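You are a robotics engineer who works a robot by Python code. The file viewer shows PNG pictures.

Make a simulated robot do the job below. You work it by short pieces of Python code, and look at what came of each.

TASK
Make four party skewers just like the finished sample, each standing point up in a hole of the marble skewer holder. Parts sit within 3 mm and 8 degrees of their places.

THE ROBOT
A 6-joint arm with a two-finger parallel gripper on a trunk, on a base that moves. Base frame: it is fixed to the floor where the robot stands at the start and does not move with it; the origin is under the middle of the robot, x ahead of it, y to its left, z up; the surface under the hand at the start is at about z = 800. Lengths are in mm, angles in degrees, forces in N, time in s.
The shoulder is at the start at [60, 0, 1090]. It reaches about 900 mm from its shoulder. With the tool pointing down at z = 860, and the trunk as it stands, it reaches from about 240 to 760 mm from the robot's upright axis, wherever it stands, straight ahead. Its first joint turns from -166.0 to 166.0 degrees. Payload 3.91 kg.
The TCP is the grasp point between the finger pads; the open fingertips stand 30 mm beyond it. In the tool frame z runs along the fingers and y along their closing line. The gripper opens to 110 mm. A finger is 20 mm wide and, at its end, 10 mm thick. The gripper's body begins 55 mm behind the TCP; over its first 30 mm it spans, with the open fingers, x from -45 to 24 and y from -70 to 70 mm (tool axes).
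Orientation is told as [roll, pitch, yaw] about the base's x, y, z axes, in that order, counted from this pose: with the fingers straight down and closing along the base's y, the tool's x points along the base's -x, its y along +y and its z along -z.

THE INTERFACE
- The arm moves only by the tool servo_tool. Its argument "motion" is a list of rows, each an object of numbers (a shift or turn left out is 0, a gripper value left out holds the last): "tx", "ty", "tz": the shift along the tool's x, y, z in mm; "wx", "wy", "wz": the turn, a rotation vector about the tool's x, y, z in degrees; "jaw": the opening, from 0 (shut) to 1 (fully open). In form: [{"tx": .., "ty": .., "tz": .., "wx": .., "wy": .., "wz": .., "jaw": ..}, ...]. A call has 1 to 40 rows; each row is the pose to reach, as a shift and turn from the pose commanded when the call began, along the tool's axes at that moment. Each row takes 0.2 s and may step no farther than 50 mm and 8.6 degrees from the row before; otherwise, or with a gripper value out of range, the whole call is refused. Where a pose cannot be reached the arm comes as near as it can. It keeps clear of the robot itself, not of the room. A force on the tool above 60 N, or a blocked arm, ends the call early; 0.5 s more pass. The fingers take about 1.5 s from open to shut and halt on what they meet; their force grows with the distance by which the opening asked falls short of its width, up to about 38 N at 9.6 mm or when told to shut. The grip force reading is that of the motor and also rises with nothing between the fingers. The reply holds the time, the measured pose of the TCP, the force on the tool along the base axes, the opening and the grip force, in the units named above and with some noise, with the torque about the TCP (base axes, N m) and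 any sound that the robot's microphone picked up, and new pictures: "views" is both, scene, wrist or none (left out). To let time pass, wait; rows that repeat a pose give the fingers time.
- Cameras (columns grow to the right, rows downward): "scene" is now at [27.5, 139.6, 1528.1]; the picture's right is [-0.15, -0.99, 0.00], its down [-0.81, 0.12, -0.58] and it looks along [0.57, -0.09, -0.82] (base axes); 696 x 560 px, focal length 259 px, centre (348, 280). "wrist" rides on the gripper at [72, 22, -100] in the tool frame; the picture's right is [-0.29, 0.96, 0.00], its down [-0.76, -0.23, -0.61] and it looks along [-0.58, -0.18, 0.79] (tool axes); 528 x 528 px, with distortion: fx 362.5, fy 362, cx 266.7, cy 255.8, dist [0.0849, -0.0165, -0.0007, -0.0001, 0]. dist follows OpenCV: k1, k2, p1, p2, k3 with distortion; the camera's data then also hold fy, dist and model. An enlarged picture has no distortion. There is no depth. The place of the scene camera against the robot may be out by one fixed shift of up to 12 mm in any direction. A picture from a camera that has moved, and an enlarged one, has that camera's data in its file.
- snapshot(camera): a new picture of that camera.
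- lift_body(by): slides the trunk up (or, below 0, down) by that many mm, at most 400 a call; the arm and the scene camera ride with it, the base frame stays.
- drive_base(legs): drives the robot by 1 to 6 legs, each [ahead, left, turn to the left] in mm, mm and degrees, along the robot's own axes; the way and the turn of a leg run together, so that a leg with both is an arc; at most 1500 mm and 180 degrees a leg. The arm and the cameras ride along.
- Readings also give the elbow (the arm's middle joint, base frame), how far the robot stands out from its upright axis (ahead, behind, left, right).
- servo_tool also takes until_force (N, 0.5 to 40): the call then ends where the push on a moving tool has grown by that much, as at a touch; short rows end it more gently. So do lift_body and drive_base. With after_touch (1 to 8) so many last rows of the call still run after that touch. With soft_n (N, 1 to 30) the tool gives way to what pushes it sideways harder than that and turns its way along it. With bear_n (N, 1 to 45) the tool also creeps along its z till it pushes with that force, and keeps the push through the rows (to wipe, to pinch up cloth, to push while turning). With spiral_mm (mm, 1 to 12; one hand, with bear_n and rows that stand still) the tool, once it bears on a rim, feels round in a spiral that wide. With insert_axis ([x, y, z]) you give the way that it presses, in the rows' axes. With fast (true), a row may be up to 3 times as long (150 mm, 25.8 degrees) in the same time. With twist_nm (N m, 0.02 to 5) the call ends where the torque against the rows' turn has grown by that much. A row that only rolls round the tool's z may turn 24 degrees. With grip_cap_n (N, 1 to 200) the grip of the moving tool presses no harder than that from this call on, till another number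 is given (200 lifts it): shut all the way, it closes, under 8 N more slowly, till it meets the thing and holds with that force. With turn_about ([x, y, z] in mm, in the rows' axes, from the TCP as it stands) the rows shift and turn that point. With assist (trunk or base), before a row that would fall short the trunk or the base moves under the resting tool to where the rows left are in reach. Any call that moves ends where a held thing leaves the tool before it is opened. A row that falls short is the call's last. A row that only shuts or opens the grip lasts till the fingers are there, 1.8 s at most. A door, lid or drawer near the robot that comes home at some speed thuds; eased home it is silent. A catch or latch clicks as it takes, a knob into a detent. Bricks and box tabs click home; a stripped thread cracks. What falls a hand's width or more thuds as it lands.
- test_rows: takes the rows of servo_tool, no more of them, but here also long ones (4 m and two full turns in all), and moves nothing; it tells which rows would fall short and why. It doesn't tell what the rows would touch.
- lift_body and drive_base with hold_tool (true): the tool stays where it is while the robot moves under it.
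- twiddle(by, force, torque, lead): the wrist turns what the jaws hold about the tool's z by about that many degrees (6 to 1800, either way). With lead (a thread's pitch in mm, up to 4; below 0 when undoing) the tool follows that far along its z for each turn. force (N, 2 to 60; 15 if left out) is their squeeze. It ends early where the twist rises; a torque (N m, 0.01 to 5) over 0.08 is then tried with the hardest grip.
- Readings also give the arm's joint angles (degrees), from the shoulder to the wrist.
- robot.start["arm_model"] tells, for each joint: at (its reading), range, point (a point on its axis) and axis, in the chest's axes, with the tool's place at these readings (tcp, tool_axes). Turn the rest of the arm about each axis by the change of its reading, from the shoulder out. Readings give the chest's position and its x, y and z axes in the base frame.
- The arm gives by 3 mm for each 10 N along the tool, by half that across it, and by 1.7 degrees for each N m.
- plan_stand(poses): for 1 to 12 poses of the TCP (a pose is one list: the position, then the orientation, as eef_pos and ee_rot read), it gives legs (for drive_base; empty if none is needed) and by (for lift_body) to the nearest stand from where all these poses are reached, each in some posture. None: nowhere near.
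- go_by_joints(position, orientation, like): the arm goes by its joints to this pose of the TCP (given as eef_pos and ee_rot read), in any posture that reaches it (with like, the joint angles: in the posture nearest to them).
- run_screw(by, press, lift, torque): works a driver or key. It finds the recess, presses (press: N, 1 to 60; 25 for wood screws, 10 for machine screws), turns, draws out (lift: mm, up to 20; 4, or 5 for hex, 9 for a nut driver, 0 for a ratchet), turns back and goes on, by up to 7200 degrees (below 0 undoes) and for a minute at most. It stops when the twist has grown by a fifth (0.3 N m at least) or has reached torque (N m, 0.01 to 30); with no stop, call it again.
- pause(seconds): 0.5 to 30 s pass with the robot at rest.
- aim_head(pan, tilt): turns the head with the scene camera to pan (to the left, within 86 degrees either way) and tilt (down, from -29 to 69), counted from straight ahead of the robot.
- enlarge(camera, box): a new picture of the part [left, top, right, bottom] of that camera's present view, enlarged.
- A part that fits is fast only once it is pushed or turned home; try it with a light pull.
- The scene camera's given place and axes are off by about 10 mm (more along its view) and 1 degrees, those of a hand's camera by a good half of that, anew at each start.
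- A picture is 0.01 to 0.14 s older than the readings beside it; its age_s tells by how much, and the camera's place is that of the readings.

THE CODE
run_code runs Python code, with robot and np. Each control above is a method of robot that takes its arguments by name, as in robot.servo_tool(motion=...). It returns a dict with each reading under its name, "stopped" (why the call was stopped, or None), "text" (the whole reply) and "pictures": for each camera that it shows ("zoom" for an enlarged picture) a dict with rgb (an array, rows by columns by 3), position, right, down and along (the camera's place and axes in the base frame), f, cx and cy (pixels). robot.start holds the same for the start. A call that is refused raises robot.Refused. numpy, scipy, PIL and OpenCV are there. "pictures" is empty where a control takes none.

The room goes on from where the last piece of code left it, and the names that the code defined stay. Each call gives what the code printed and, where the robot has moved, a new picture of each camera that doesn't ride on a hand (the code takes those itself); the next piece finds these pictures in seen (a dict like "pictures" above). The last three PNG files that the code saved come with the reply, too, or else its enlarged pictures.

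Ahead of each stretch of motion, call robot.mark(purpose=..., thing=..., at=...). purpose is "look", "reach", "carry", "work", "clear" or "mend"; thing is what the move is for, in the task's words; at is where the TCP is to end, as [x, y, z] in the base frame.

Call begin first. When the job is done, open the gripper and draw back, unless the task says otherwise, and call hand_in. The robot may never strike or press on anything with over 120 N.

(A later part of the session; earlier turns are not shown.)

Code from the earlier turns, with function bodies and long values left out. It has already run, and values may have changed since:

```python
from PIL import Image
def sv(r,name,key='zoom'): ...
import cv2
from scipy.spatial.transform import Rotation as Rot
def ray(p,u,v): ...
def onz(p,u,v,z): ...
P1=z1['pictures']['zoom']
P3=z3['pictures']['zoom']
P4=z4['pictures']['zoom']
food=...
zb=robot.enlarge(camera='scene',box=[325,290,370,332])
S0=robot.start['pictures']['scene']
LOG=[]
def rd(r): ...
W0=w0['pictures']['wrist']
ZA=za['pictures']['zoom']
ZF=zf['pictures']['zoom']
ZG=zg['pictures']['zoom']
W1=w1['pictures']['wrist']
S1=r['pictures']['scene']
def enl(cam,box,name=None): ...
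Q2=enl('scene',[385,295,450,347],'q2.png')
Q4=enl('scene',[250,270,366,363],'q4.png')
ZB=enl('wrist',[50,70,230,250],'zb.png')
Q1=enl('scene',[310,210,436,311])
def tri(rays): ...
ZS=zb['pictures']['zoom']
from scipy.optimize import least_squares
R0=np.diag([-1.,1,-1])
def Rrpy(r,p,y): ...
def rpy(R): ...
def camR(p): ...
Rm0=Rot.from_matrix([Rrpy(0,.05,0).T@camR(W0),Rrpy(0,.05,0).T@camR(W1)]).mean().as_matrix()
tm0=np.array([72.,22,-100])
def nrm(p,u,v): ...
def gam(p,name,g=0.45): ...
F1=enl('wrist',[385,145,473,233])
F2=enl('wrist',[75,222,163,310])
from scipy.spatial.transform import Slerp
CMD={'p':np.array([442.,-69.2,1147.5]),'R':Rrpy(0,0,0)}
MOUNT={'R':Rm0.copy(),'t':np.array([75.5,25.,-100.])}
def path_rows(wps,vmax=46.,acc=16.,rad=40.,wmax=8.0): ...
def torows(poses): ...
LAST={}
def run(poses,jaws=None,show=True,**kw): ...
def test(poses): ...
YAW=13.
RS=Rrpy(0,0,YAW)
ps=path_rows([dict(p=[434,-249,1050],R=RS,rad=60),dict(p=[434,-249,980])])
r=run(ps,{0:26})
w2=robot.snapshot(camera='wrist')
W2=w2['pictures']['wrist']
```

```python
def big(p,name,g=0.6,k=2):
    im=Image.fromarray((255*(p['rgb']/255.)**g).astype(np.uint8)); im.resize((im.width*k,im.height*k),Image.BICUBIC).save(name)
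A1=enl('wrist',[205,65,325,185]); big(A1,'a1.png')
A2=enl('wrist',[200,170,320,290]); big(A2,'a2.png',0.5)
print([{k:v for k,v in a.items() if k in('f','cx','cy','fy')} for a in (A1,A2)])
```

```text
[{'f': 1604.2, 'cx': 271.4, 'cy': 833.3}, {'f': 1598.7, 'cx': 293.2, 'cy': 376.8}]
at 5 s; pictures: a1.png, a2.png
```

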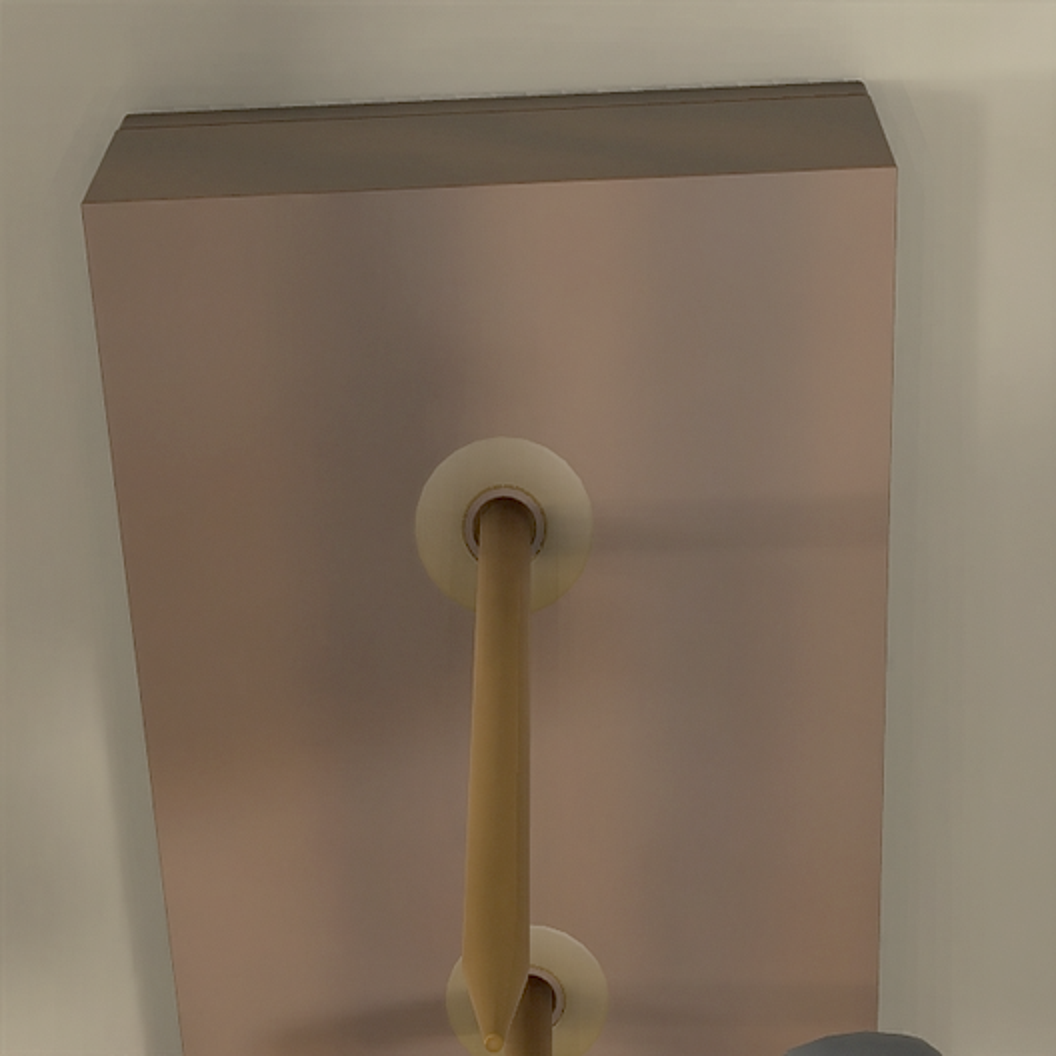

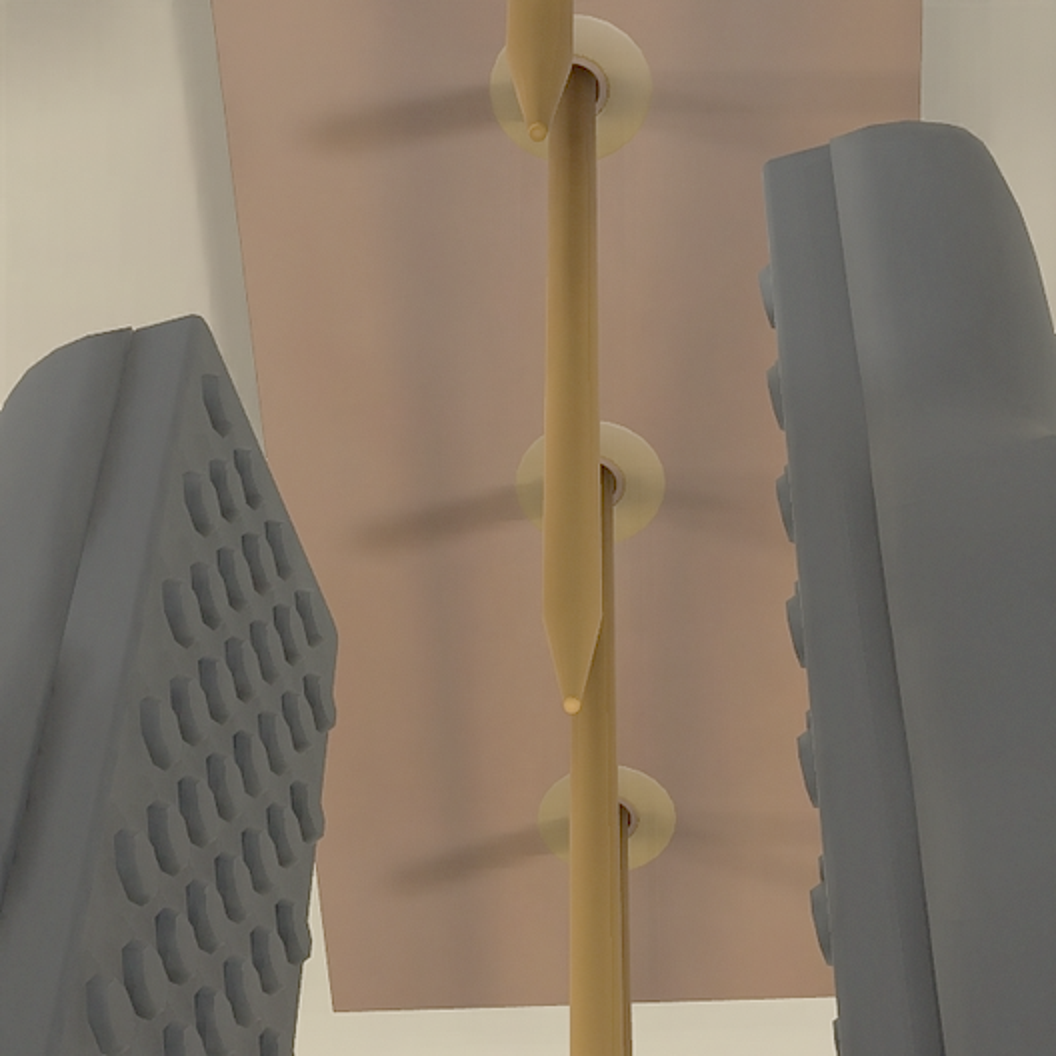

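```python
VIEWS={};OBS=[];PADS=[];FEAT={}
def tool_from_pic(p):
    Rt=camR(p)@Rm0.T; return np.array(p['position'])-Rt@tm0,Rt
def addview(name,p,r,cmd=True,sp=0.4,sr=0.08):
    pp,Rp=tool_from_pic(p); pe=np.array(r['eef_pos']); Re=Rrpy(*r['ee_rot'])
    ps=[pp,pe];Rs=[Rp,Re];w=[1,1]
    if cmd: ps.append(CMD['p'].copy());Rs.append(CMD['R'].copy());w.append(1.)
    VIEWS[name]=dict(p0=np.average(ps,axis=0,weights=w),R0=Rot.from_matrix(Rs).mean(w).as_matrix(),sp=sp,sr=sr,pic=pp,eef=pe,cmd=CMD['p'].copy() if cmd else None,Rpic=Rp,Rcmd=CMD['R'].copy())
    v=VIEWS[name]; v['p']=v['p0'].copy(); v['R']=v['R0'].copy()
def obs(view,feat,p,u,v,k=1,s=1.0):
    OBS.append((view,feat,nrm(p,u/k,v/k),max(s/p['f'],0.0004)))
def pad(p,u,v,w,sy,sx,k=1,s=2.0): PADS.append((nrm(p,u/k,v/k),w,sy,sx,s/p['f']))
def camof(view):
    v=VIEWS[view]; return v['p']+v['R']@MOUNT['t'], v['R']@MOUNT['R']
def vray(view,n):
    o,R=camof(view); d=R@np.append(n,1); return o,d/np.linalg.norm(d)
PADP=np.array([0.5,10.,30.])
PRI={}   # feature -> (xyz prior, sigma xyz)
CONS=[]  # (fa, fb, axis, value, sigma): fa[axis]-fb[axis]=value
def BA(show=True):
    global PADP
    names=sorted({o[1] for o in OBS}); cnt={n:len({o[0] for o in OBS if o[1]==n}) for n in names}
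    names=[n for n in names if cnt[n]>1 or n in PRI or (n in FEAT and any(n in c[:2] for c in CONS))]
    for n in names:
        if n not in FEAT: FEAT[n]=tri([vray(o[0],o[2]) for o in OBS if o[1]==n])[0] if cnt[n]>1 else np.array(PRI[n][0],float)
    ob=[o for o in OBS if o[1] in names]
    vs=[v for v in VIEWS if any(o[0]==v for o in ob)]
    vi=np.array([vs.index(o[0]) for o in ob]); fi=np.array([names.index(o[1]) for o in ob]); N=np.array([o[2] for o in ob]); S=np.array([o[3] for o in ob])
    P0=np.array([VIEWS[v]['p0'] for v in vs]); RR0=np.array([VIEWS[v]['R0'] for v in vs]); sp=np.array([VIEWS[v]['sp'] for v in vs])[:,None]; sr=np.radians([VIEWS[v]['sr'] for v in vs])[:,None]
    nv=len(vs); pn=np.array([q[0] for q in PADS]); pw,psy,psx,pss=[np.array([q[i] for q in PADS],float) for i in(1,2,3,4)]
    cons=[c for c in CONS if c[0] in names and c[1] in names]; pri=[n for n in PRI if n in names]
    def unpack(x):
        Rm=Rm0@Rot.from_rotvec(x[:3]/200).as_matrix(); tm=tm0+x[3:6]; pp=x[6:9]
        dv=x[9:9+6*nv].reshape(nv,6); Pv=P0+dv[:,:3]; Rv=RR0@Rot.from_rotvec(dv[:,3:]/200).as_matrix()
        return Rm,tm,pp,dv,Pv,Rv,x[9+6*nv:].reshape(-1,3)
    def res(x,parts=False):
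        Rm,tm,pp,dv,Pv,Rv,F=unpack(x)
        Xc=(np.einsum('nji,nj->ni',Rv[vi],F[fi]-Pv[vi])-tm)@Rm
        e=(Xc[:,:2]/Xc[:,2:]-N)/S[:,None]
        Xp=(np.column_stack([psx*pp[1],psy*(pw/2+pp[0]),np.full(len(pw),pp[2])])-tm)@Rm
        ep=(Xp[:,:2]/Xp[:,2:]-pn)/pss[:,None]
        if parts: return e,ep,dv
        ex=[((F[names.index(n)]-PRI[n][0])/PRI[n][1]) for n in pri]+[[(F[names.index(a)][k]-F[names.index(b)][k]-val)/sg] for a,b,k,val,sg in cons]
        return np.concatenate([e.ravel(),ep.ravel(),x[:3]/200/np.radians(0.6),x[3:6]/5.,(pp-[0.5,10,30])/[0.5,0.3,0.3],(dv[:,:3]/sp).ravel(),(dv[:,3:]/200/sr).ravel()]+ex)
    x0=np.concatenate([Rot.from_matrix(Rm0.T@MOUNT['R']).as_rotvec()*200,MOUNT['t']-tm0,PADP]+[np.concatenate([VIEWS[v]['p']-VIEWS[v]['p0'],Rot.from_matrix(VIEWS[v]['R0'].T@VIEWS[v]['R']).as_rotvec()*200]) for v in vs]+[FEAT[n] for n in names])
    sol=least_squares(res,x0,loss='soft_l1',f_scale=2.5,max_nfev=30)
    Rm,tm,pp,dv,Pv,Rv,F=unpack(sol.x); MOUNT['R']=Rm; MOUNT['t']=tm; PADP=pp.copy()
    for i,v in enumerate(vs): VIEWS[v]['p']=Pv[i]; VIEWS[v]['R']=Rv[i]
    for i,n in enumerate(names): FEAT[n]=F[i].copy()
    e,ep,dv=res(sol.x,True)
    if show:
        C=np.linalg.pinv(sol.jac.T@sol.jac); sd=np.sqrt(np.diag(C))
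        print('mount rot',np.degrees(sol.x[:3]/200),'+-',np.degrees(sd[:3]/200),'t',tm,'+-',sd[3:6],'pad',pp,'rms',np.sqrt((e**2).mean()).round(2),np.sqrt((ep**2).mean()).round(2))
        for i,o in enumerate(ob):
            if np.abs(e[i]).max()>3.5: print('  outlier',o[0],o[1],e[i])
        for v in vs[-3:]:
            V=VIEWS[v]; print(' ',v,'p',V['p'],'-prior',V['p']-V['p0'],'-cmd',None if V['cmd'] is None else V['p']-V['cmd'],'rpy',rpy(V['R']))
addview('v0',W0,robot.start,cmd=False,sp=1.0,sr=0.12); addview('v1',W1,LOG[0],cmd=False,sp=0.7,sr=0.1); addview('v2',W2,r)
for n,uv in dict(rh1=(237.5,121),rh2=(257.5,210),rh3=(276,292),rh4=(293,363),rt1=(254.5,208.5),rt2=(278,310.5),rt3=(298,398.5),rt4=(316,477.5),rc1=(152,81),rc2=(299,41),rc3=(362,393),rc4=(243,419)).items(): obs('v0',n,ZA,*uv)
for n,uv in dict(rh1=(161.5,131.5),rh2=(213,231),rh3=(260,318.5),rh4=(303,399.5),rt1=(66,218),rt2=(135,330.5),rt3=(194.5,430),rc1=(56,87),rc2=(202,41),rc3=(388,431)).items(): obs('v1',n,ZB,*uv)
for n,uv in dict(rh1=(504.5,525),rt1=(493,1043),rc1=(82,205),rc2=(897,167)).items(): obs('v2',n,A1,*uv,k=2)
for n,uv in dict(rh2=(571.5,89),rh3=(590,484),rh4=(607,819),rt1=(537.5,131),rt2=(571.5,705),rc4=(332,1011)).items(): obs('v2',n,A2,*uv,k=2)
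pad(F1,148,161,110,1,1,2,3);pad(F1,198,718,110,1,-1,2,5);pad(F2,655,95,110,-1,1,2,3);pad(F2,907,500,110,-1,-1,2,3)
pad(A2,763,163,25.7,1,1,2,3);pad(A2,200,313,25.7,-1,1,2,3);pad(A2,340,635,25.7,-1,-1,2,3)
BA()
for n in FEAT: print(n,FEAT[n])
```

```text
mount rot [-0.09  0.16 -0.37] +- [0.25 0.19 0.13] t [  76.13   25.04 -101.21] +- [0.66 0.58 0.75] pad [ 0.68  9.85 30.  ] rms 0.34 0.69
  v0 p [ 368.15 -266.38 1147.5 ] -prior [-0.27  0.3   0.13] -cmd None rpy [0.   0.05 0.05]
  v1 p [ 442.09  -69.52 1146.97] -prior [ 0.09 -0.1  -0.  ] -cmd None rpy [-0.02  0.08 -0.03]
  v2 p [ 434.2  -249.02  980.28] -prior [ 0.01 -0.01 -0.02] -cmd [ 0.2  -0.02  0.28] rpy [ 0.08  0.11 13.  ]
rc1 [ 409.53 -279.02  831.03]
rc2 [ 410.73 -219.71  830.64]
rc3 [ 579.03 -223.25  831.09]
rc4 [ 577.22 -282.28  831.6 ]
rh1 [ 434.2  -249.87  831.89]
rh2 [ 473.66 -250.6   832.4 ]
rh3 [ 513.31 -251.39  832.21]
rh4 [ 553.15 -252.04  831.71]
rt1 [ 434.8  -249.61  918.91]
rt2 [ 474.7  -250.24  918.78]
rt3 [ 514.33 -251.09  918.98]
at 5 s; pictures: none, as the robot has not moved
```

```python
robot.mark(purpose='reach',thing='skewer',at=[434.5,-249.7,899])
ps=path_rows([dict(p=[434.4,-249.7,960],v=25),dict(p=[434.4,-249.7,899],v=25)],acc=12)
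ps=ps+[ps[-1]]
r=run(ps,{len(ps)-1:0},grip_cap_n=25)
w3=robot.snapshot(camera='wrist'); sv(w3,'w3.png','wrist'); W3=w3['pictures']['wrist']
A3=enl('wrist',[200,110,330,240]); big(A3,'a3.png',0.55)
```

```text
t 7.7 rows 7 stopped None | pos [433.4, -249.2, 899.9] d [-1.   0.5  0.9] rot [-0.2, 0.1, 12.8] F [1.0, -0.7, 1.0] T [0.06, -0.04, 0.02] w 2.8 g 22.9 chest z 1089.7
    ["joints allow a turn about the tool's z of: [240.0, -100.0]"]
at 8 s; pictures: scene, w3.png, a3.png
```

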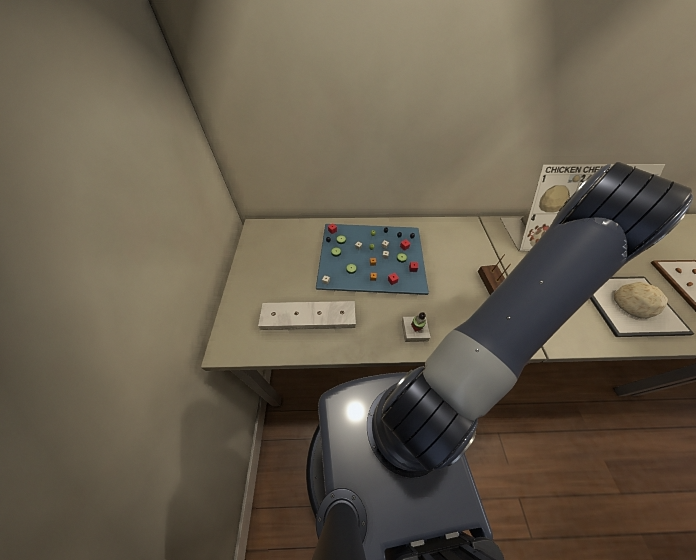

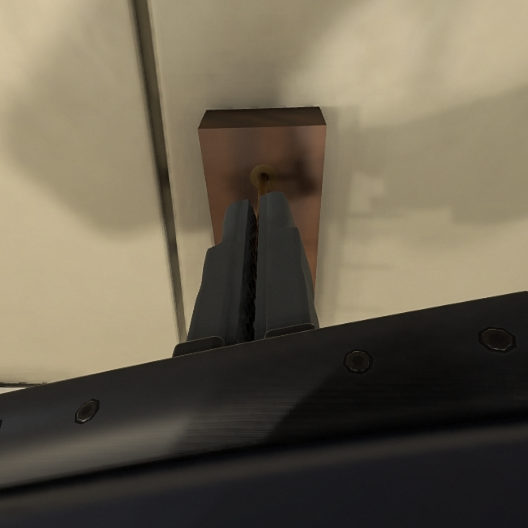

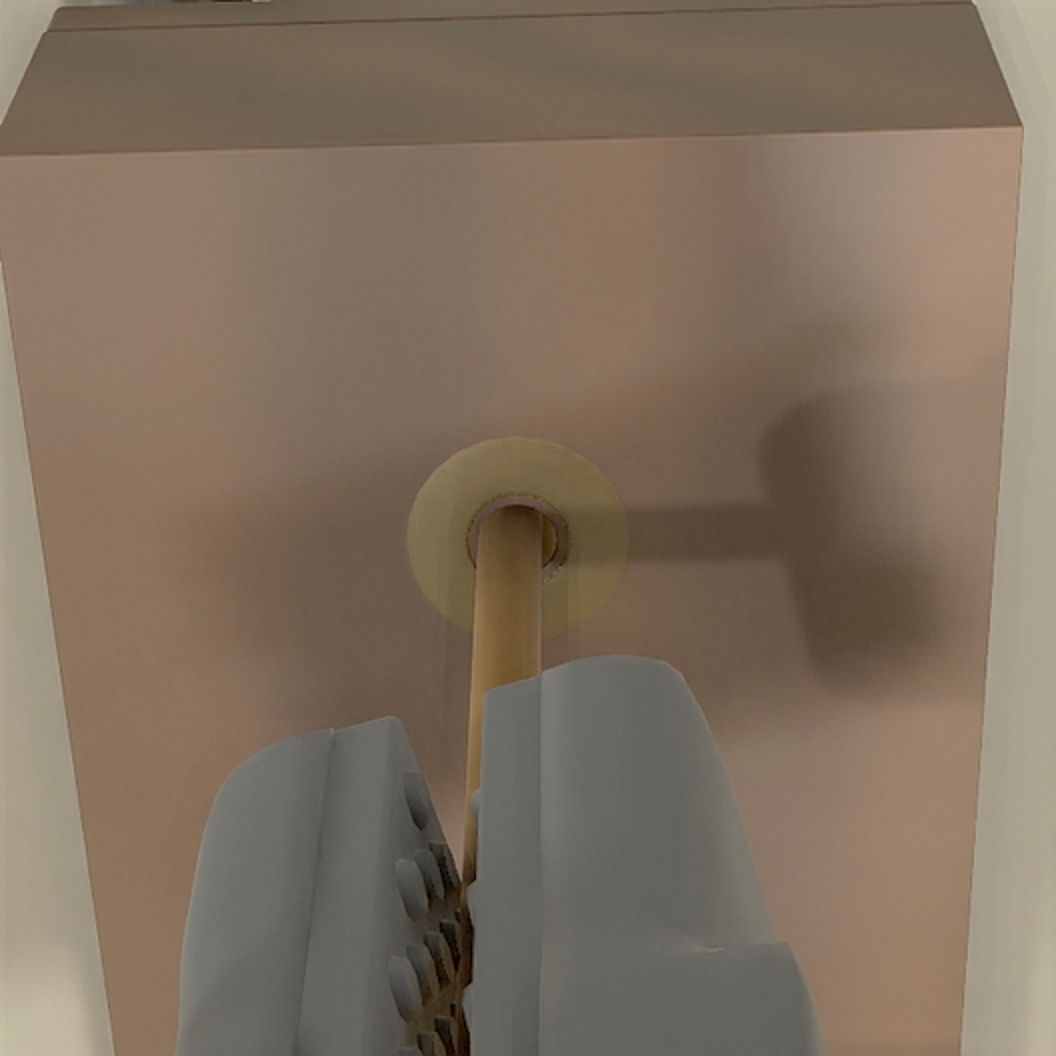

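```python
addview('v3',W3,r)
for n,uv in dict(rh1=(518,538),rc2=(1022,126)).items(): obs('v3',n,A3,*uv,k=2)
pad(A3,484,689,2.8,1,1,2,3);pad(A3,396,714,2.8,-1,1,2,3)
BA()
def blob(p,u,v,rad,frac=0.5):
    g=p['rgb'].astype(float).mean(2); H,Wd=g.shape
    for it in range(2):
        x0,x1,y0,y1=max(int(u-rad),0),min(int(u+rad)+1,Wd),max(int(v-rad),0),min(int(v+rad)+1,H)
        s=g[y0:y1,x0:x1]; lo=s.min(); hi=np.percentile(s,70); th=lo+(hi-lo)*frac
        w=np.clip(th-s,0,(th-lo)*0.5); yy,xx=np.mgrid[y0:y1,x0:x1]
        u,v=(w*xx).sum()/w.sum()+.5,(w*yy).sum()/w.sum()+.5
    return u,v
big(Q1,'q1.png',0.7)
wf={'R4':(436,148),'R3':(362,198),'R2':(373,261),'C4':(386.5,221),'O2':(493,147)}
wf={k:blob(W1,*v,4) for k,v in wf.items()}; print(wf)
```

```text
mount rot [-0.04  0.31 -0.33] +- [0.19 0.17 0.12] t [  76.31   24.66 -101.6 ] +- [0.52 0.48 0.63] pad [ 0.79  9.88 30.01] rms 0.38 0.67
  v1 p [ 442.05  -69.54 1147.09] -prior [ 0.06 -0.13  0.12] -cmd None rpy [-0.02  0.09 -0.03]
  v2 p [ 434.19 -248.61  980.2 ] -prior [ 0.   0.4 -0.1] -cmd [0.19 0.39 0.2 ] rpy [ 0.11  0.1  12.98]
  v3 p [ 434.37 -249.8   899.53] -prior [ 0.02 -0.4   0.05] -cmd [-0.03 -0.1   0.53] rpy [-0.08  0.02 12.94]
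{'R4': (np.float64(435.4370436155516), np.float64(148.69459246102227)), 'R3': (np.float64(363.8920595533499), np.float64(198.2196029776675)), 'R2': (np.float64(373.61490837048035), np.float64(261.561416542843)), 'C4': (np.float64(386.81563421828906), np.float64(221.63923303834807)), 'O2': (np.float64(493.1384408602151), np.float64(147.41129032258067))}
at 8 s; pictures: q1.png
```

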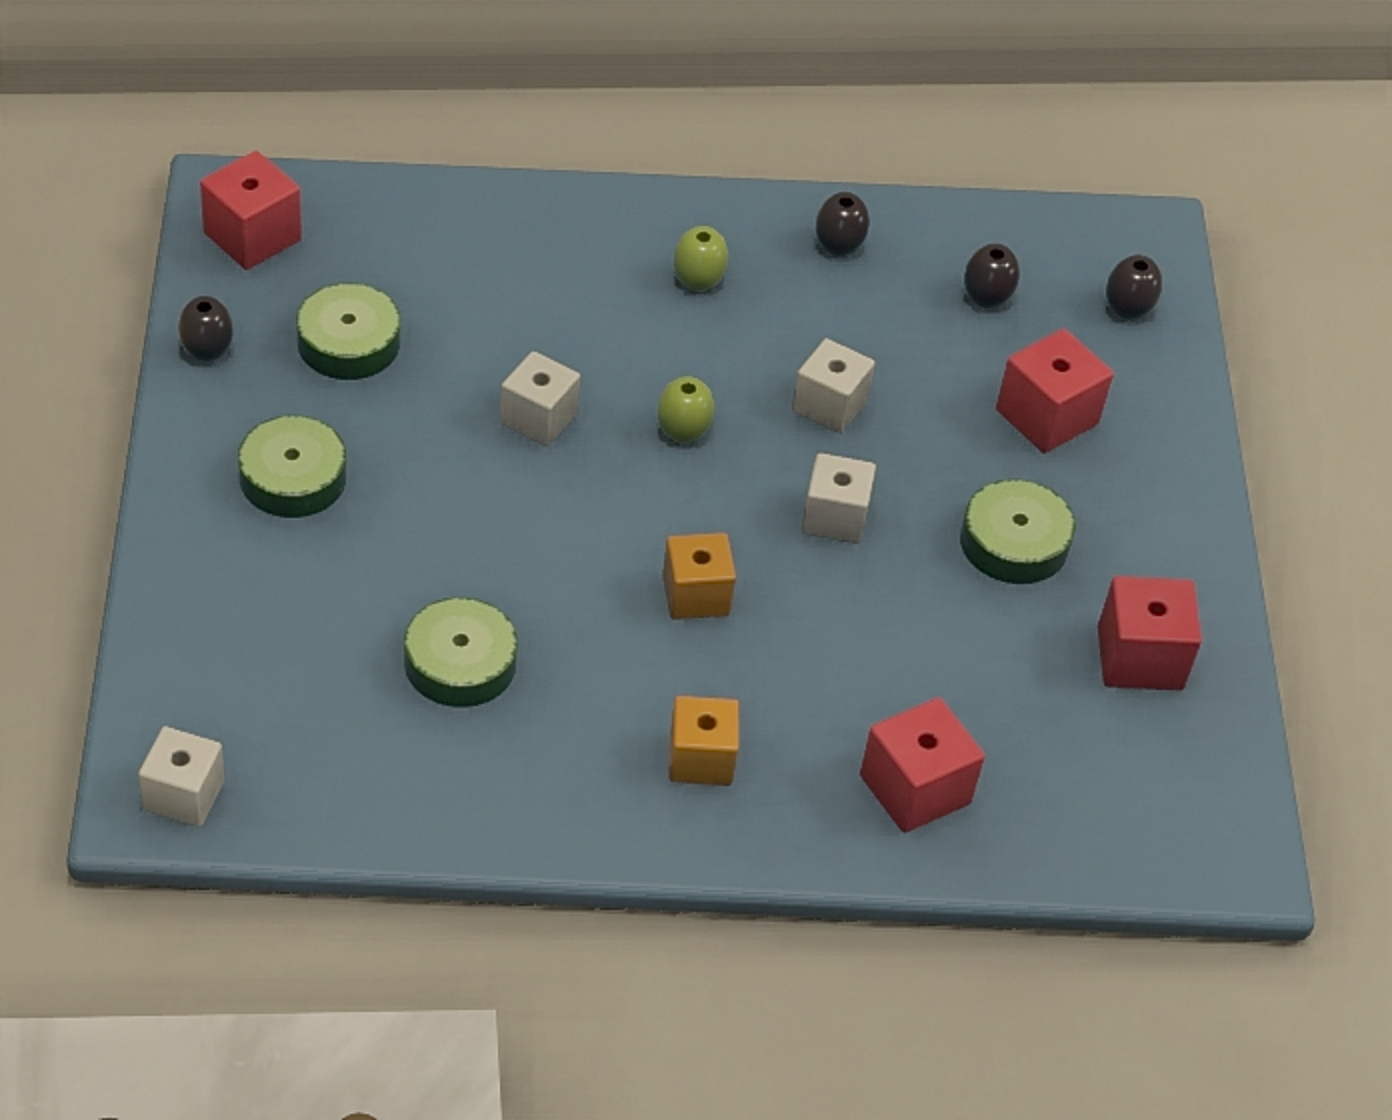

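```python
q1={'R1':(250,184),'R2':(1061,365),'R3':(1157,608),'R4':(928,741),'C1':(348,319),'C2':(291,454),'C3':(460,640),'C4':(1020,520),'W1':(541,379),'W2':(837,366),'W3':(842,479),'W4':(181,758),'K1':(204,307),'K2':(846,202),'K3':(996,254),'K4':(1140,265),'G1':(703,236),'G2':(688,388),'O1':(702,557),'O2':(707,722)}
SO=[]
for k,v in q1.items():
    uv=(v[0]/2,v[1]/2) if k[0]=='K' else blob(Q1,v[0]/2,v[1]/2,6)
    SO.append((1,k,nrm(Q1,*uv)))
    v0=food[k[0]][int(k[1])-1]; uv=v0 if k[0]=='K' else blob(P1,*v0,6)
    SO.append((0,k,nrm(P1,*uv)))
for n,a,b in zip(['H1','H2','H3','H4','Hc1','Hc2','Hc3','Hc4'],[(150.5,249.5),(285.5,247),(419.5,244.5),(553,242),(97,188),(636,179),(621,308),(51,318)],[(143.5,264),(281,261.5),(418.5,258.5),(555,256),(78,199),(629,188),(636,325),(52,338)]):
    SO+= [(0,n,nrm(P4,*a)),(1,n,nrm(Q4,*b))]
for n,a,b in [('Sc1',(193,190),(199,236)),('Sc3',(503,451),(490,457)),('Sc4',(196,457),(238,464)),('St',(348,107),(422,185))]:
    SO+= [(0,n,nrm(ZS,*a)),(1,n,nrm(Q2,*b))]
for n,a in dict(rh4=(289,223),rh3=(311,278),rh2=(336,337),rh1=(362,398),rc3=(225,197),rc4=(324,187),rc1=(431,431),rc2=(320,443),rt1=(415,294),rt2=(386,230),rt3=(358,171)).items(): SO.append((0,n,nrm(P3,*a)))
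SC=[(S0['position'],camR(S0)),(S1['position'],camR(S1))]
sn=sorted({o[1] for o in SO if o[1] not in FEAT}); cls=lambda n:'St' if n=='St' else ('H' if n[0]=='S' else n[0]); cl=sorted({cls(n) for n in sn})
def scam(x,i):
    p,R=SC[i]; D=Rot.from_rotvec(x[:3]/1000).as_matrix(); p=p+x[3:6]; R=D@R
    if i==0: p=p+x[6:9]; R=Rot.from_rotvec(x[9:12]/1000).as_matrix()@R
    return p,R
def sunp(x):
    z=dict(zip(cl,x[12:12+len(cl)])); xy=x[12+len(cl):].reshape(-1,2)
    return {n:np.append(xy[i],z[cls(n)]) for i,n in enumerate(sn)}
def sres(x):
    F=sunp(x); cams=[scam(x,0),scam(x,1)]; e=[]
    for i,n,m in SO:
        X=F[n] if n in F else FEAT[n]; c=cams[i][1].T@(X-cams[i][0]); e+=list((c[:2]/c[2]-m)/0.0006)
    o,R=camof('v1')
    for n,uv in wf.items():
        c=R.T@(F[n]-o); e+=list((c[:2]/c[2]-nrm(W1,*uv))/0.002)
    return np.concatenate([e,x[:3]/17,x[3:6]/10,x[6:9]/0.8,x[9:12]/1.5])
x0=np.concatenate([np.zeros(12),[910 if c=='St' else 828 for c in cl]]+[ (lambda o,d:(o+d*(828-o[2])/d[2])[:2])(SC[1][0],SC[1][1]@np.append([q[2] for q in SO if q[1]==n and q[0]==1][0],1)) for n in sn])
sol=least_squares(sres,x0); XS=sol.x; SF=sunp(XS); print(XS[:12],np.sqrt(np.mean(sol.fun**2)))
for n in SF: print(n,SF[n])
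print([np.linalg.norm(SF['H%d'%i]-SF['H%d'%(i+1)]) for i in(1,2,3)])
def sray(i,p,u,v):
    o,R=scam(XS,i); d=R@np.append(nrm(p,u,v),1); return o,d/np.linalg.norm(d)
def atz(r,z): return r[0]+r[1]*(z-r[0][2])/r[1][2]
zH=SF['H1'][2]
for nm,i,p,pts,z in (('red',0,ZS,[(317,377),(417,345)],zH),('red',1,Q2,[(281,319),(330,395),(407,365)],zH),('white',0,ZS,[(290,168),(325,240),(402,215)],zH+56),('white',1,Q2,[(341,229),(377,291),(440,268)],zH+56)):
    X=[atz(sray(i,p,*q),z) for q in pts]
    print(nm,[(round(np.degrees(np.arctan2(*(X[j+1]-X[j])[1::-1]))%90,1),round(np.linalg.norm(X[j+1]-X[j]),1)) for j in range(len(X)-1)])
```

```text
[-11.05 -10.19  -4.79 -11.48  -7.09   1.92   0.32   0.01  -0.47   0.48  -0.41  -0.17] 0.36572069315607764
C1 [786.47 239.97 826.79]
C2 [727.29 267.06 826.79]
C3 [641.75 224.59 826.79]
C4 [664.6   36.24 826.79]
G1 [799.2  113.48 835.59]
G2 [729.37 133.66 835.59]
H1 [497.19 488.39 830.08]
H2 [488.33 419.37 830.08]
H3 [479.6  350.32 830.08]
H4 [470.76 281.38 830.08]
Hc1 [541.03 522.49 830.08]
Hc2 [504.7  237.31 830.08]
Hc3 [426.18 247.08 830.08]
Hc4 [462.6  531.96 830.08]
K1 [793.04 288.89 833.1 ]
K2 [811.7   59.15 833.1 ]
K3 [779.24  13.62 833.1 ]
K4 [766.31 -34.16 833.1 ]
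O1 [657.89 144.41 834.26]
O2 [593.18 156.77 834.26]
R1 [843.26 266.49 840.14]
R2 [717.46   9.78 840.14]
R3 [611.85   9.64 840.14]
R4 [572.33  93.83 840.14]
Sc1 [428.43 100.4  830.08]
Sc3 [351.85  40.92 830.08]
Sc4 [360.33 108.76 830.08]
St [390.54  70.37 919.89]
W1 [742.   180.98 834.  ]
W2 [733.53  81.67 834.  ]
W3 [683.89  92.03 834.  ]
W4 [603.4 316.7 834. ]
[np.float64(69.58771965216657), np.float64(69.59520723168937), np.float64(69.50228951946964)]
red [(np.float64(11.1), np.float64(24.1))]
red [(np.float64(15.2), np.float64(24.9)), (np.float64(12.9), np.float64(24.3))]
white [(np.float64(14.5), np.float64(19.4)), (np.float64(11.8), np.float64(17.6))]
white [(np.float64(11.2), np.float64(19.0)), (np.float64(12.1), np.float64(18.7))]
at 8 s; pictures: none, as the robot has not moved
```

```python
ps=path_rows([dict(p=[434.4,-249.7,932],v=14,rad=0),dict(p=[434.4,-249.7,1025],rad=70),dict(p=[470,250,1025],rad=100),dict(p=[487,420,990])])
print(len(ps),test(ps))
robot.mark(purpose='carry',thing='skewer',at=[497,488.5,898])
r=run(ps)
w4=robot.snapshot(camera='wrist'); sv(w4,'w4.png','wrist'); W4=w4['pictures']['wrist']; addview('v4',W4,r); print(r['joint angles'])
```

```text
21 every row is in reach
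t 13.1 rows 21 stopped None | pos [487.4, 420.2, 989.4] d [ 0.4  0.2 -0.6] rot [-0.2, 0.1, 12.8] F [0.2, 0.5, 0.8] T [-0.01, 0.01, 0.02] w 3.0 g 23.5 chest z 1090.1
    ["joints allow a turn about the tool's z of: [150.0, -190.0]"]
[-32.2, 30.9, 0.0, 95.1, -0.1, 54.0, 19.4]
at 13 s; pictures: scene, w4.png
```

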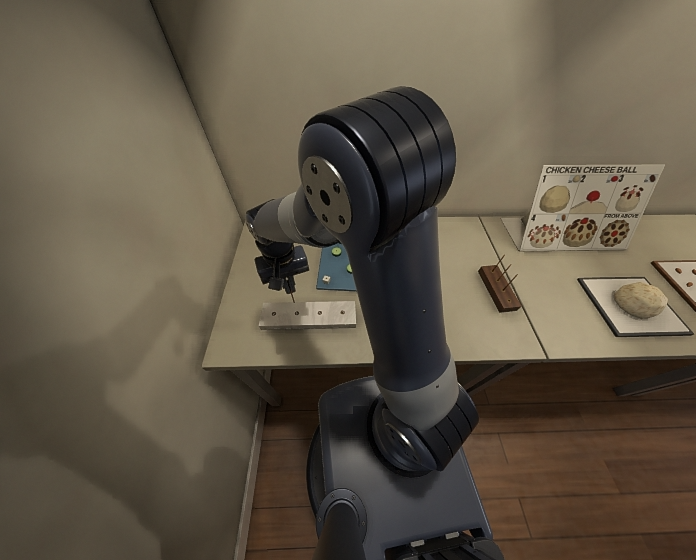

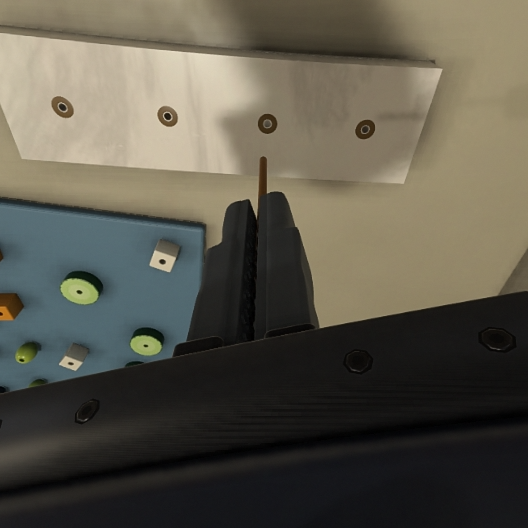

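```python
def around(u,v,size=88):
    x=int(round(min(max(u-size/2,0),528-size))); y=int(round(min(max(v-size/2,0),528-size)))
    return enl('wrist',[x,y,x+size,y+size])
def topix(p,n):
    if p.get('dist') is not None and np.any(np.array(p['dist'])!=0):
        K=np.array([[p['f'],0,p['cx']],[0,p.get('fy',p['f']),p['cy']],[0,0,1]])
        return cv2.projectPoints(np.array([[n[0],n[1],1.]]),np.zeros(3),np.zeros(3),K,np.array(p['dist'],float))[0][0,0]
    return np.array([n[0]*p['f']+p['cx'],n[1]*p.get('fy',p['f'])+p['cy']])
def proj(view,X):
    o,R=camof(view); c=R.T@(np.array(X,float)-o); return c[:2]/c[2]
def tile(ims,name,cols=2):
    h,w=ims[0].shape[:2]; rows=(len(ims)+cols-1)//cols; T=np.zeros((rows*h,cols*w,3),np.uint8)
    for i,a in enumerate(ims): T[(i//cols)*h:(i//cols+1)*h,(i%cols)*w:(i%cols+1)*w]=a
    Image.fromarray(T).save(name)
HZ=[around(*q) for q in [(365,129),(267,124),(167,116),(62,107)]]
tile([h['rgb'] for h in HZ],'h.png')
B1=around(262,180); big(B1,'b1.png',0.6)
B2=enl('scene',[260,265,335,325],'b2.png')
```

```text
at 13 s; pictures: h.png, b1.png, b2.png
```

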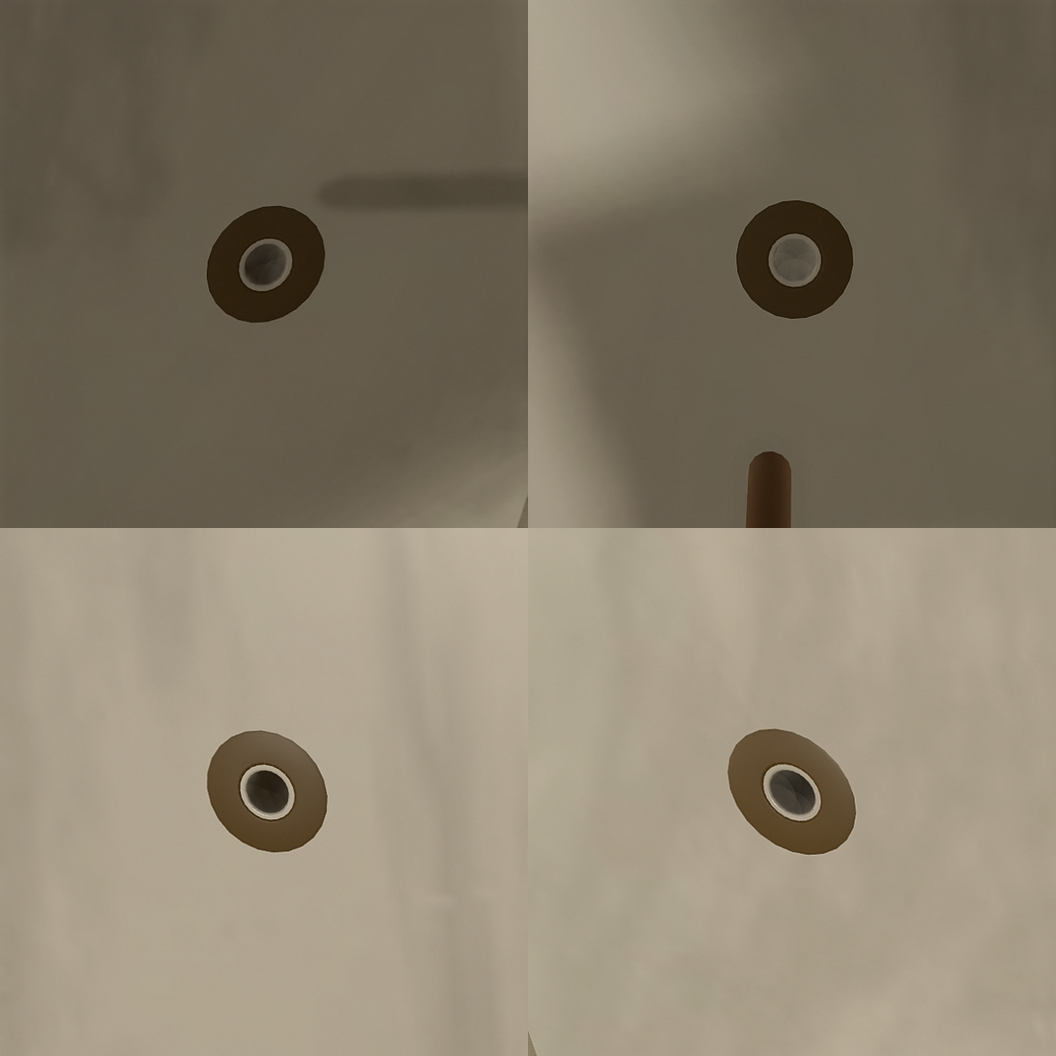

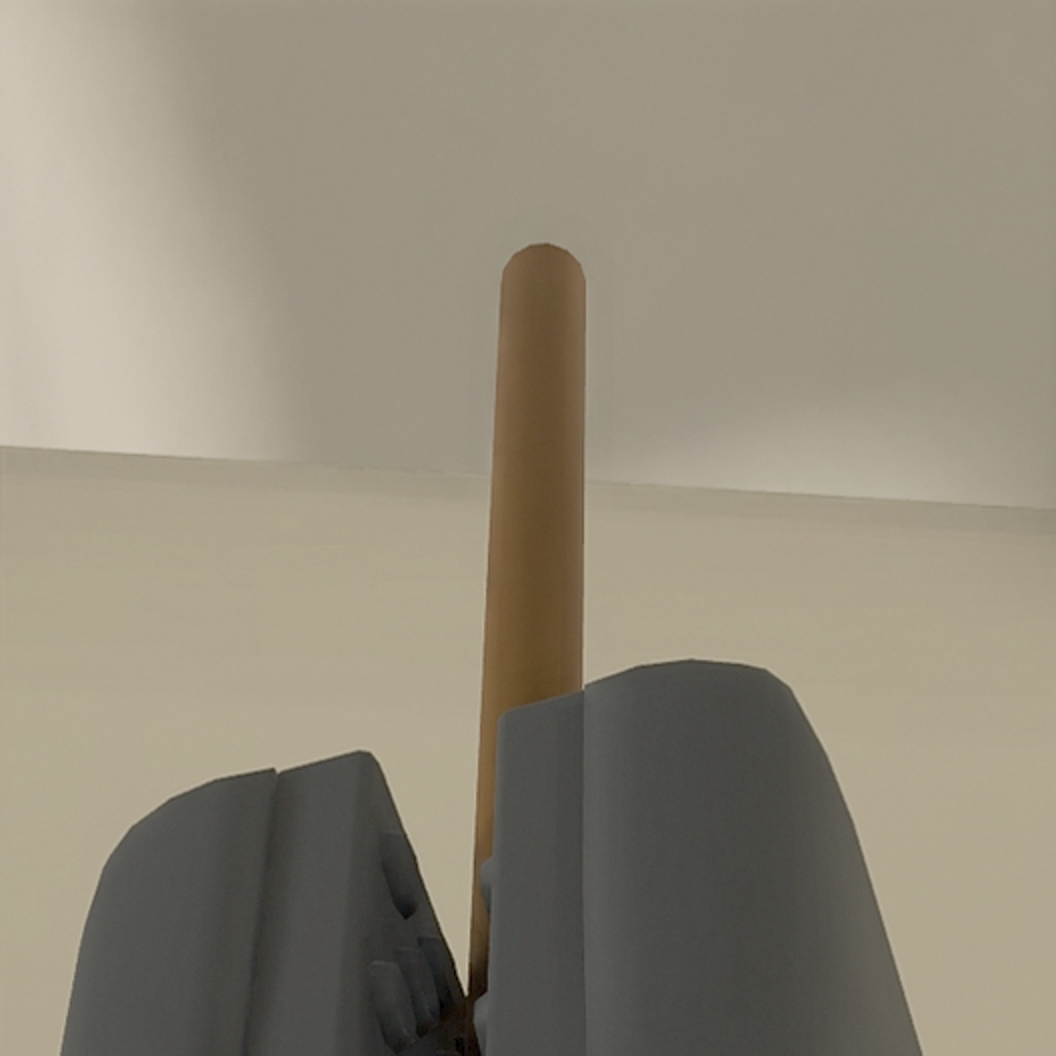

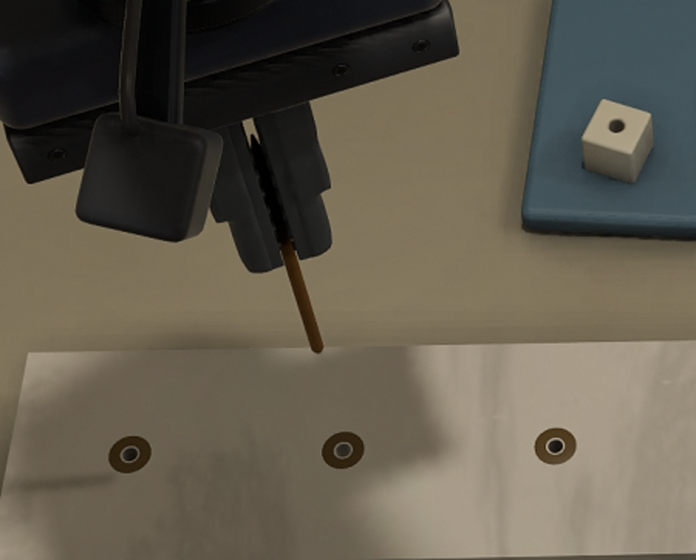

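```python
def ring(p,u=264,v=264):
    a=cv2.GaussianBlur(p['rgb'].astype(np.float32),(0,0),1.0); s=(a[...,0]-a[...,2])/(a[...,0]+a[...,2]+1)
    base=np.median(s); m=(s>base+0.07).astype(np.uint8)
    cs,_=cv2.findContours(m,cv2.RETR_EXTERNAL,cv2.CHAIN_APPROX_NONE)
    cs=[c for c in cs if cv2.contourArea(c)>1500]
    c=min(cs,key=lambda c:np.linalg.norm(c[:,0].mean(0)-[u,v])); (x,y),(a1,a2),an=cv2.fitEllipse(c)
    return x+.5,y+.5,a1,a2
for i,h in enumerate(HZ):
    x,y,a1,a2=ring(h); print(x,y,a1,a2); obs('v4','H%d'%(i+1),h,x,y,s=1.0)
for z in (824,826,828,830):
    X=[atz(vray('v4',o[2]),z) for o in OBS[-4:]]; print(z,X,[round(np.linalg.norm(X[i+1]-X[i]),2) for i in range(3)])
def tray(p,u,v):
    d=MOUNT['R']@np.append(nrm(p,u,v),1); return MOUNT['t'].copy(),d/np.linalg.norm(d)
for z in (84,86,88,90): print(atz(tray(B1,543/2,285/2),z))
print('shaft',[atz(tray(B1,*q),z) for q,z in(((534/2,600/2),45),((534/2,600/2),50))])
def look(view,Wp,X,size=88):
    u,v=topix(Wp,proj(view,X)); return around(u,v,size),(u,v)
fz={n:look('v4',W4,SF[n]) for n in('W4','C3','C2','W1')}
for n,(z,uv) in fz.items(): print(n,uv)
tile([z['rgb'] for z,_ in fz.values()],'f.png')
```

```text
265.767822265625 264.29095458984375 107.17259216308594 125.73130798339844
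266.7511901855469 259.58563232421875 115.95340728759766 117.52774810791016
267.00390625 263.8078308105469 109.27735137939453 129.50149536132812
263.6712951660156 264.1031188964844 103.40065002441406 144.67135620117188
824 [array([501.  , 493.11, 824.  ]), array([492.17, 422.83, 824.  ]), array([483.35, 352.62, 824.  ]), array([474.49, 282.57, 824.  ])] [np.float64(70.84), np.float64(70.75), np.float64(70.61)]
826 [array([500.3 , 492.62, 826.  ]), array([491.53, 422.86, 826.  ]), array([482.78, 353.18, 826.  ]), array([473.99, 283.66, 826.  ])] [np.float64(70.31), np.float64(70.22), np.float64(70.08)]
828 [array([499.6 , 492.13, 828.  ]), array([490.9, 422.9, 828. ]), array([482.22, 353.75, 828.  ]), array([473.49, 284.74, 828.  ])] [np.float64(69.78), np.float64(69.7), np.float64(69.55)]
830 [array([498.91, 491.64, 830.  ]), array([490.27, 422.94, 830.  ]), array([481.65, 354.31, 830.  ]), array([472.99, 285.83, 830.  ])] [np.float64(69.25), np.float64(69.17), np.float64(69.02)]
[ 2.47  1.15 84.  ]
[ 1.68  0.9  86.  ]
[ 0.88  0.64 88.  ]
[ 0.09  0.39 90.  ]
shaft [array([ 6.4 ,  2.25, 45.  ]), array([ 4.01,  1.49, 50.  ])]
W4 (np.float64(156.705877345526), np.float64(260.5697309545582))
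C3 (np.float64(72.83621990890936), np.float64(291.5203128860215))
C2 (np.float64(140.74899503094744), np.float64(345.7967524405463))
W1 (np.float64(64.68067586493615), np.float64(363.74646904177456))
at 13 s; pictures: f.png
```

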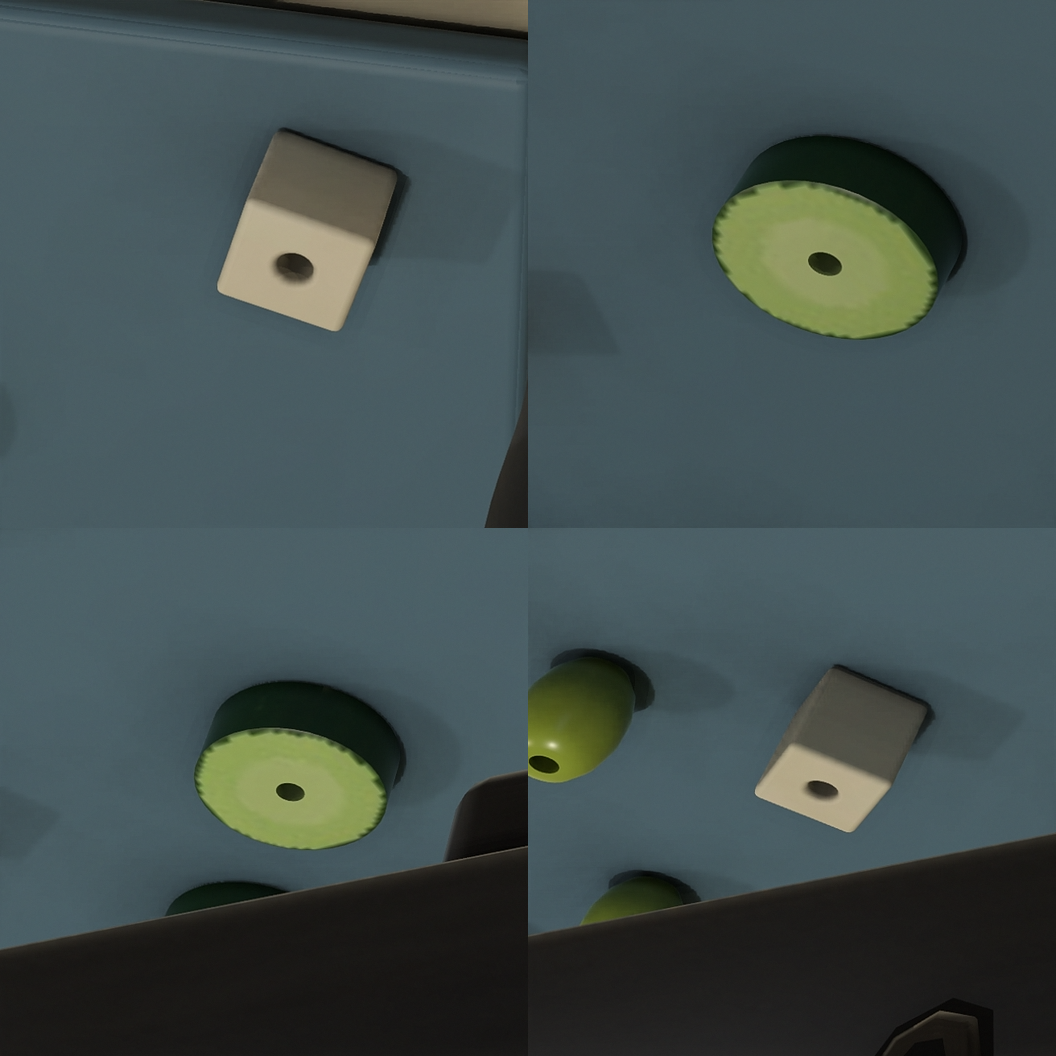

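```python
obs('v4','W4',fz['W4'][0],294.5,268);obs('v4','C3',fz['C3'][0],297,264);obs('v4','C2',fz['C2'][0],290.5,264);obs('v4','W1',fz['W1'][0],293.5,262);obs('v4','G2',fz['W1'][0],15.5,236)
END=np.array([0.3,0.45,89.5])
tgt=np.array([500,492.5,826.7+12+2])-RS@END; print(tgt)
robot.mark(purpose='carry',thing='skewer',at=[500,492,898])
ps=path_rows([dict(p=tgt+[0,0,25],rad=30),dict(p=tgt,v=18)],acc=12)
r=run(ps)
w5=robot.snapshot(camera='wrist'); sv(w5,'w5.png','wrist'); W5=w5['pictures']['wrist']; addview('v5',W5,r)
B3=around(262,160); big(B3,'b3.png',0.6)
```

```text
[500.39 492.13 930.2 ]
t 14.6 rows 6 stopped None | pos [500.2, 492.6, 930.7] d [-0.19  0.47  0.5 ] rot [-0.2, 0.1, 12.8] F [1.1, 0.9, -0.7] T [-0.02, -0.04, 0.01] w 3.0 g 23.7 chest z 1090.1
    ["joints allow a turn about the tool's z of: [140.0, -190.0]"]
at 15 s; pictures: scene, w5.png, b3.png
```

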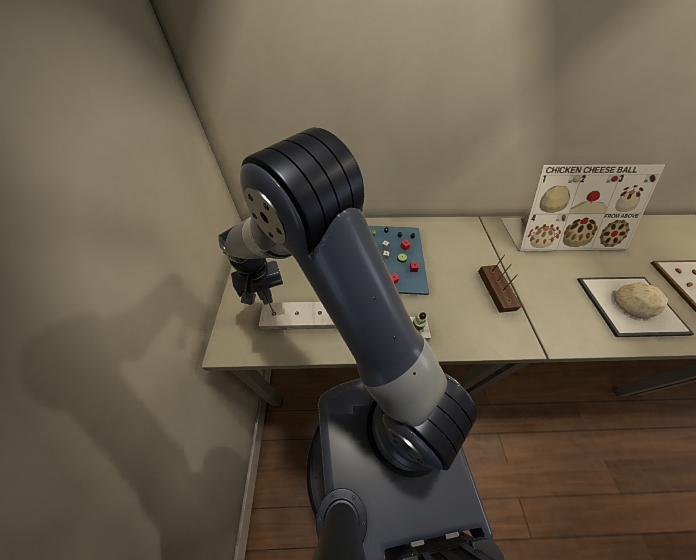

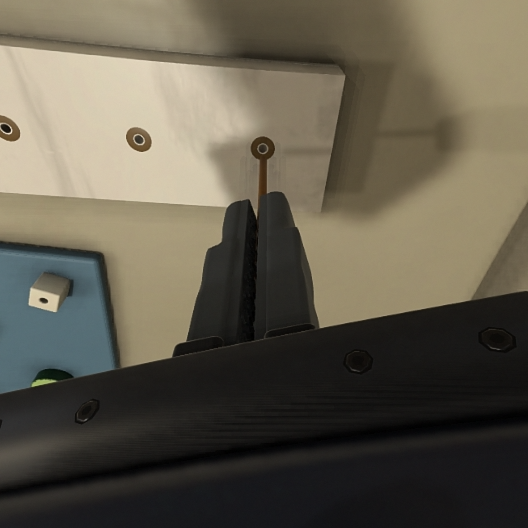

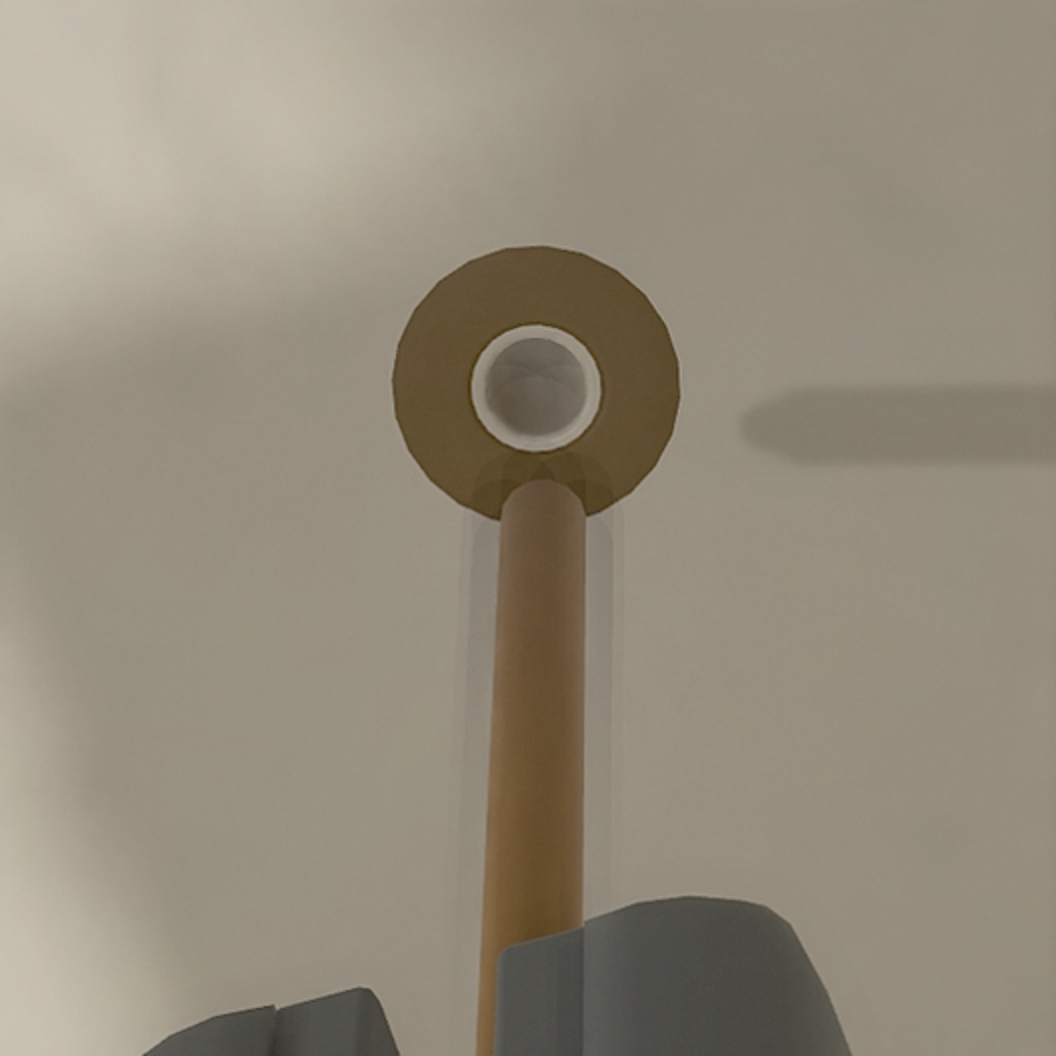

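```python
obs('v5','H1',B3,536,387,k=2)
z,_=look('v5',W5,[491.3,422.9,826.7]); x,y,_,_=ring(z); obs('v5','H2',z,x,y)
z3_,_=look('v5',W5,[482.6,353.4,826.7]); z4_=around(43,300)
tile([z['rgb'],z3_['rgb'],z4_['rgb']],'h.png',3)
x,y=blob(z4_,260,264,30); print(x,y)
```

```text
259.7386747054594 263.11052049339014
at 15 s; pictures: h.png
```

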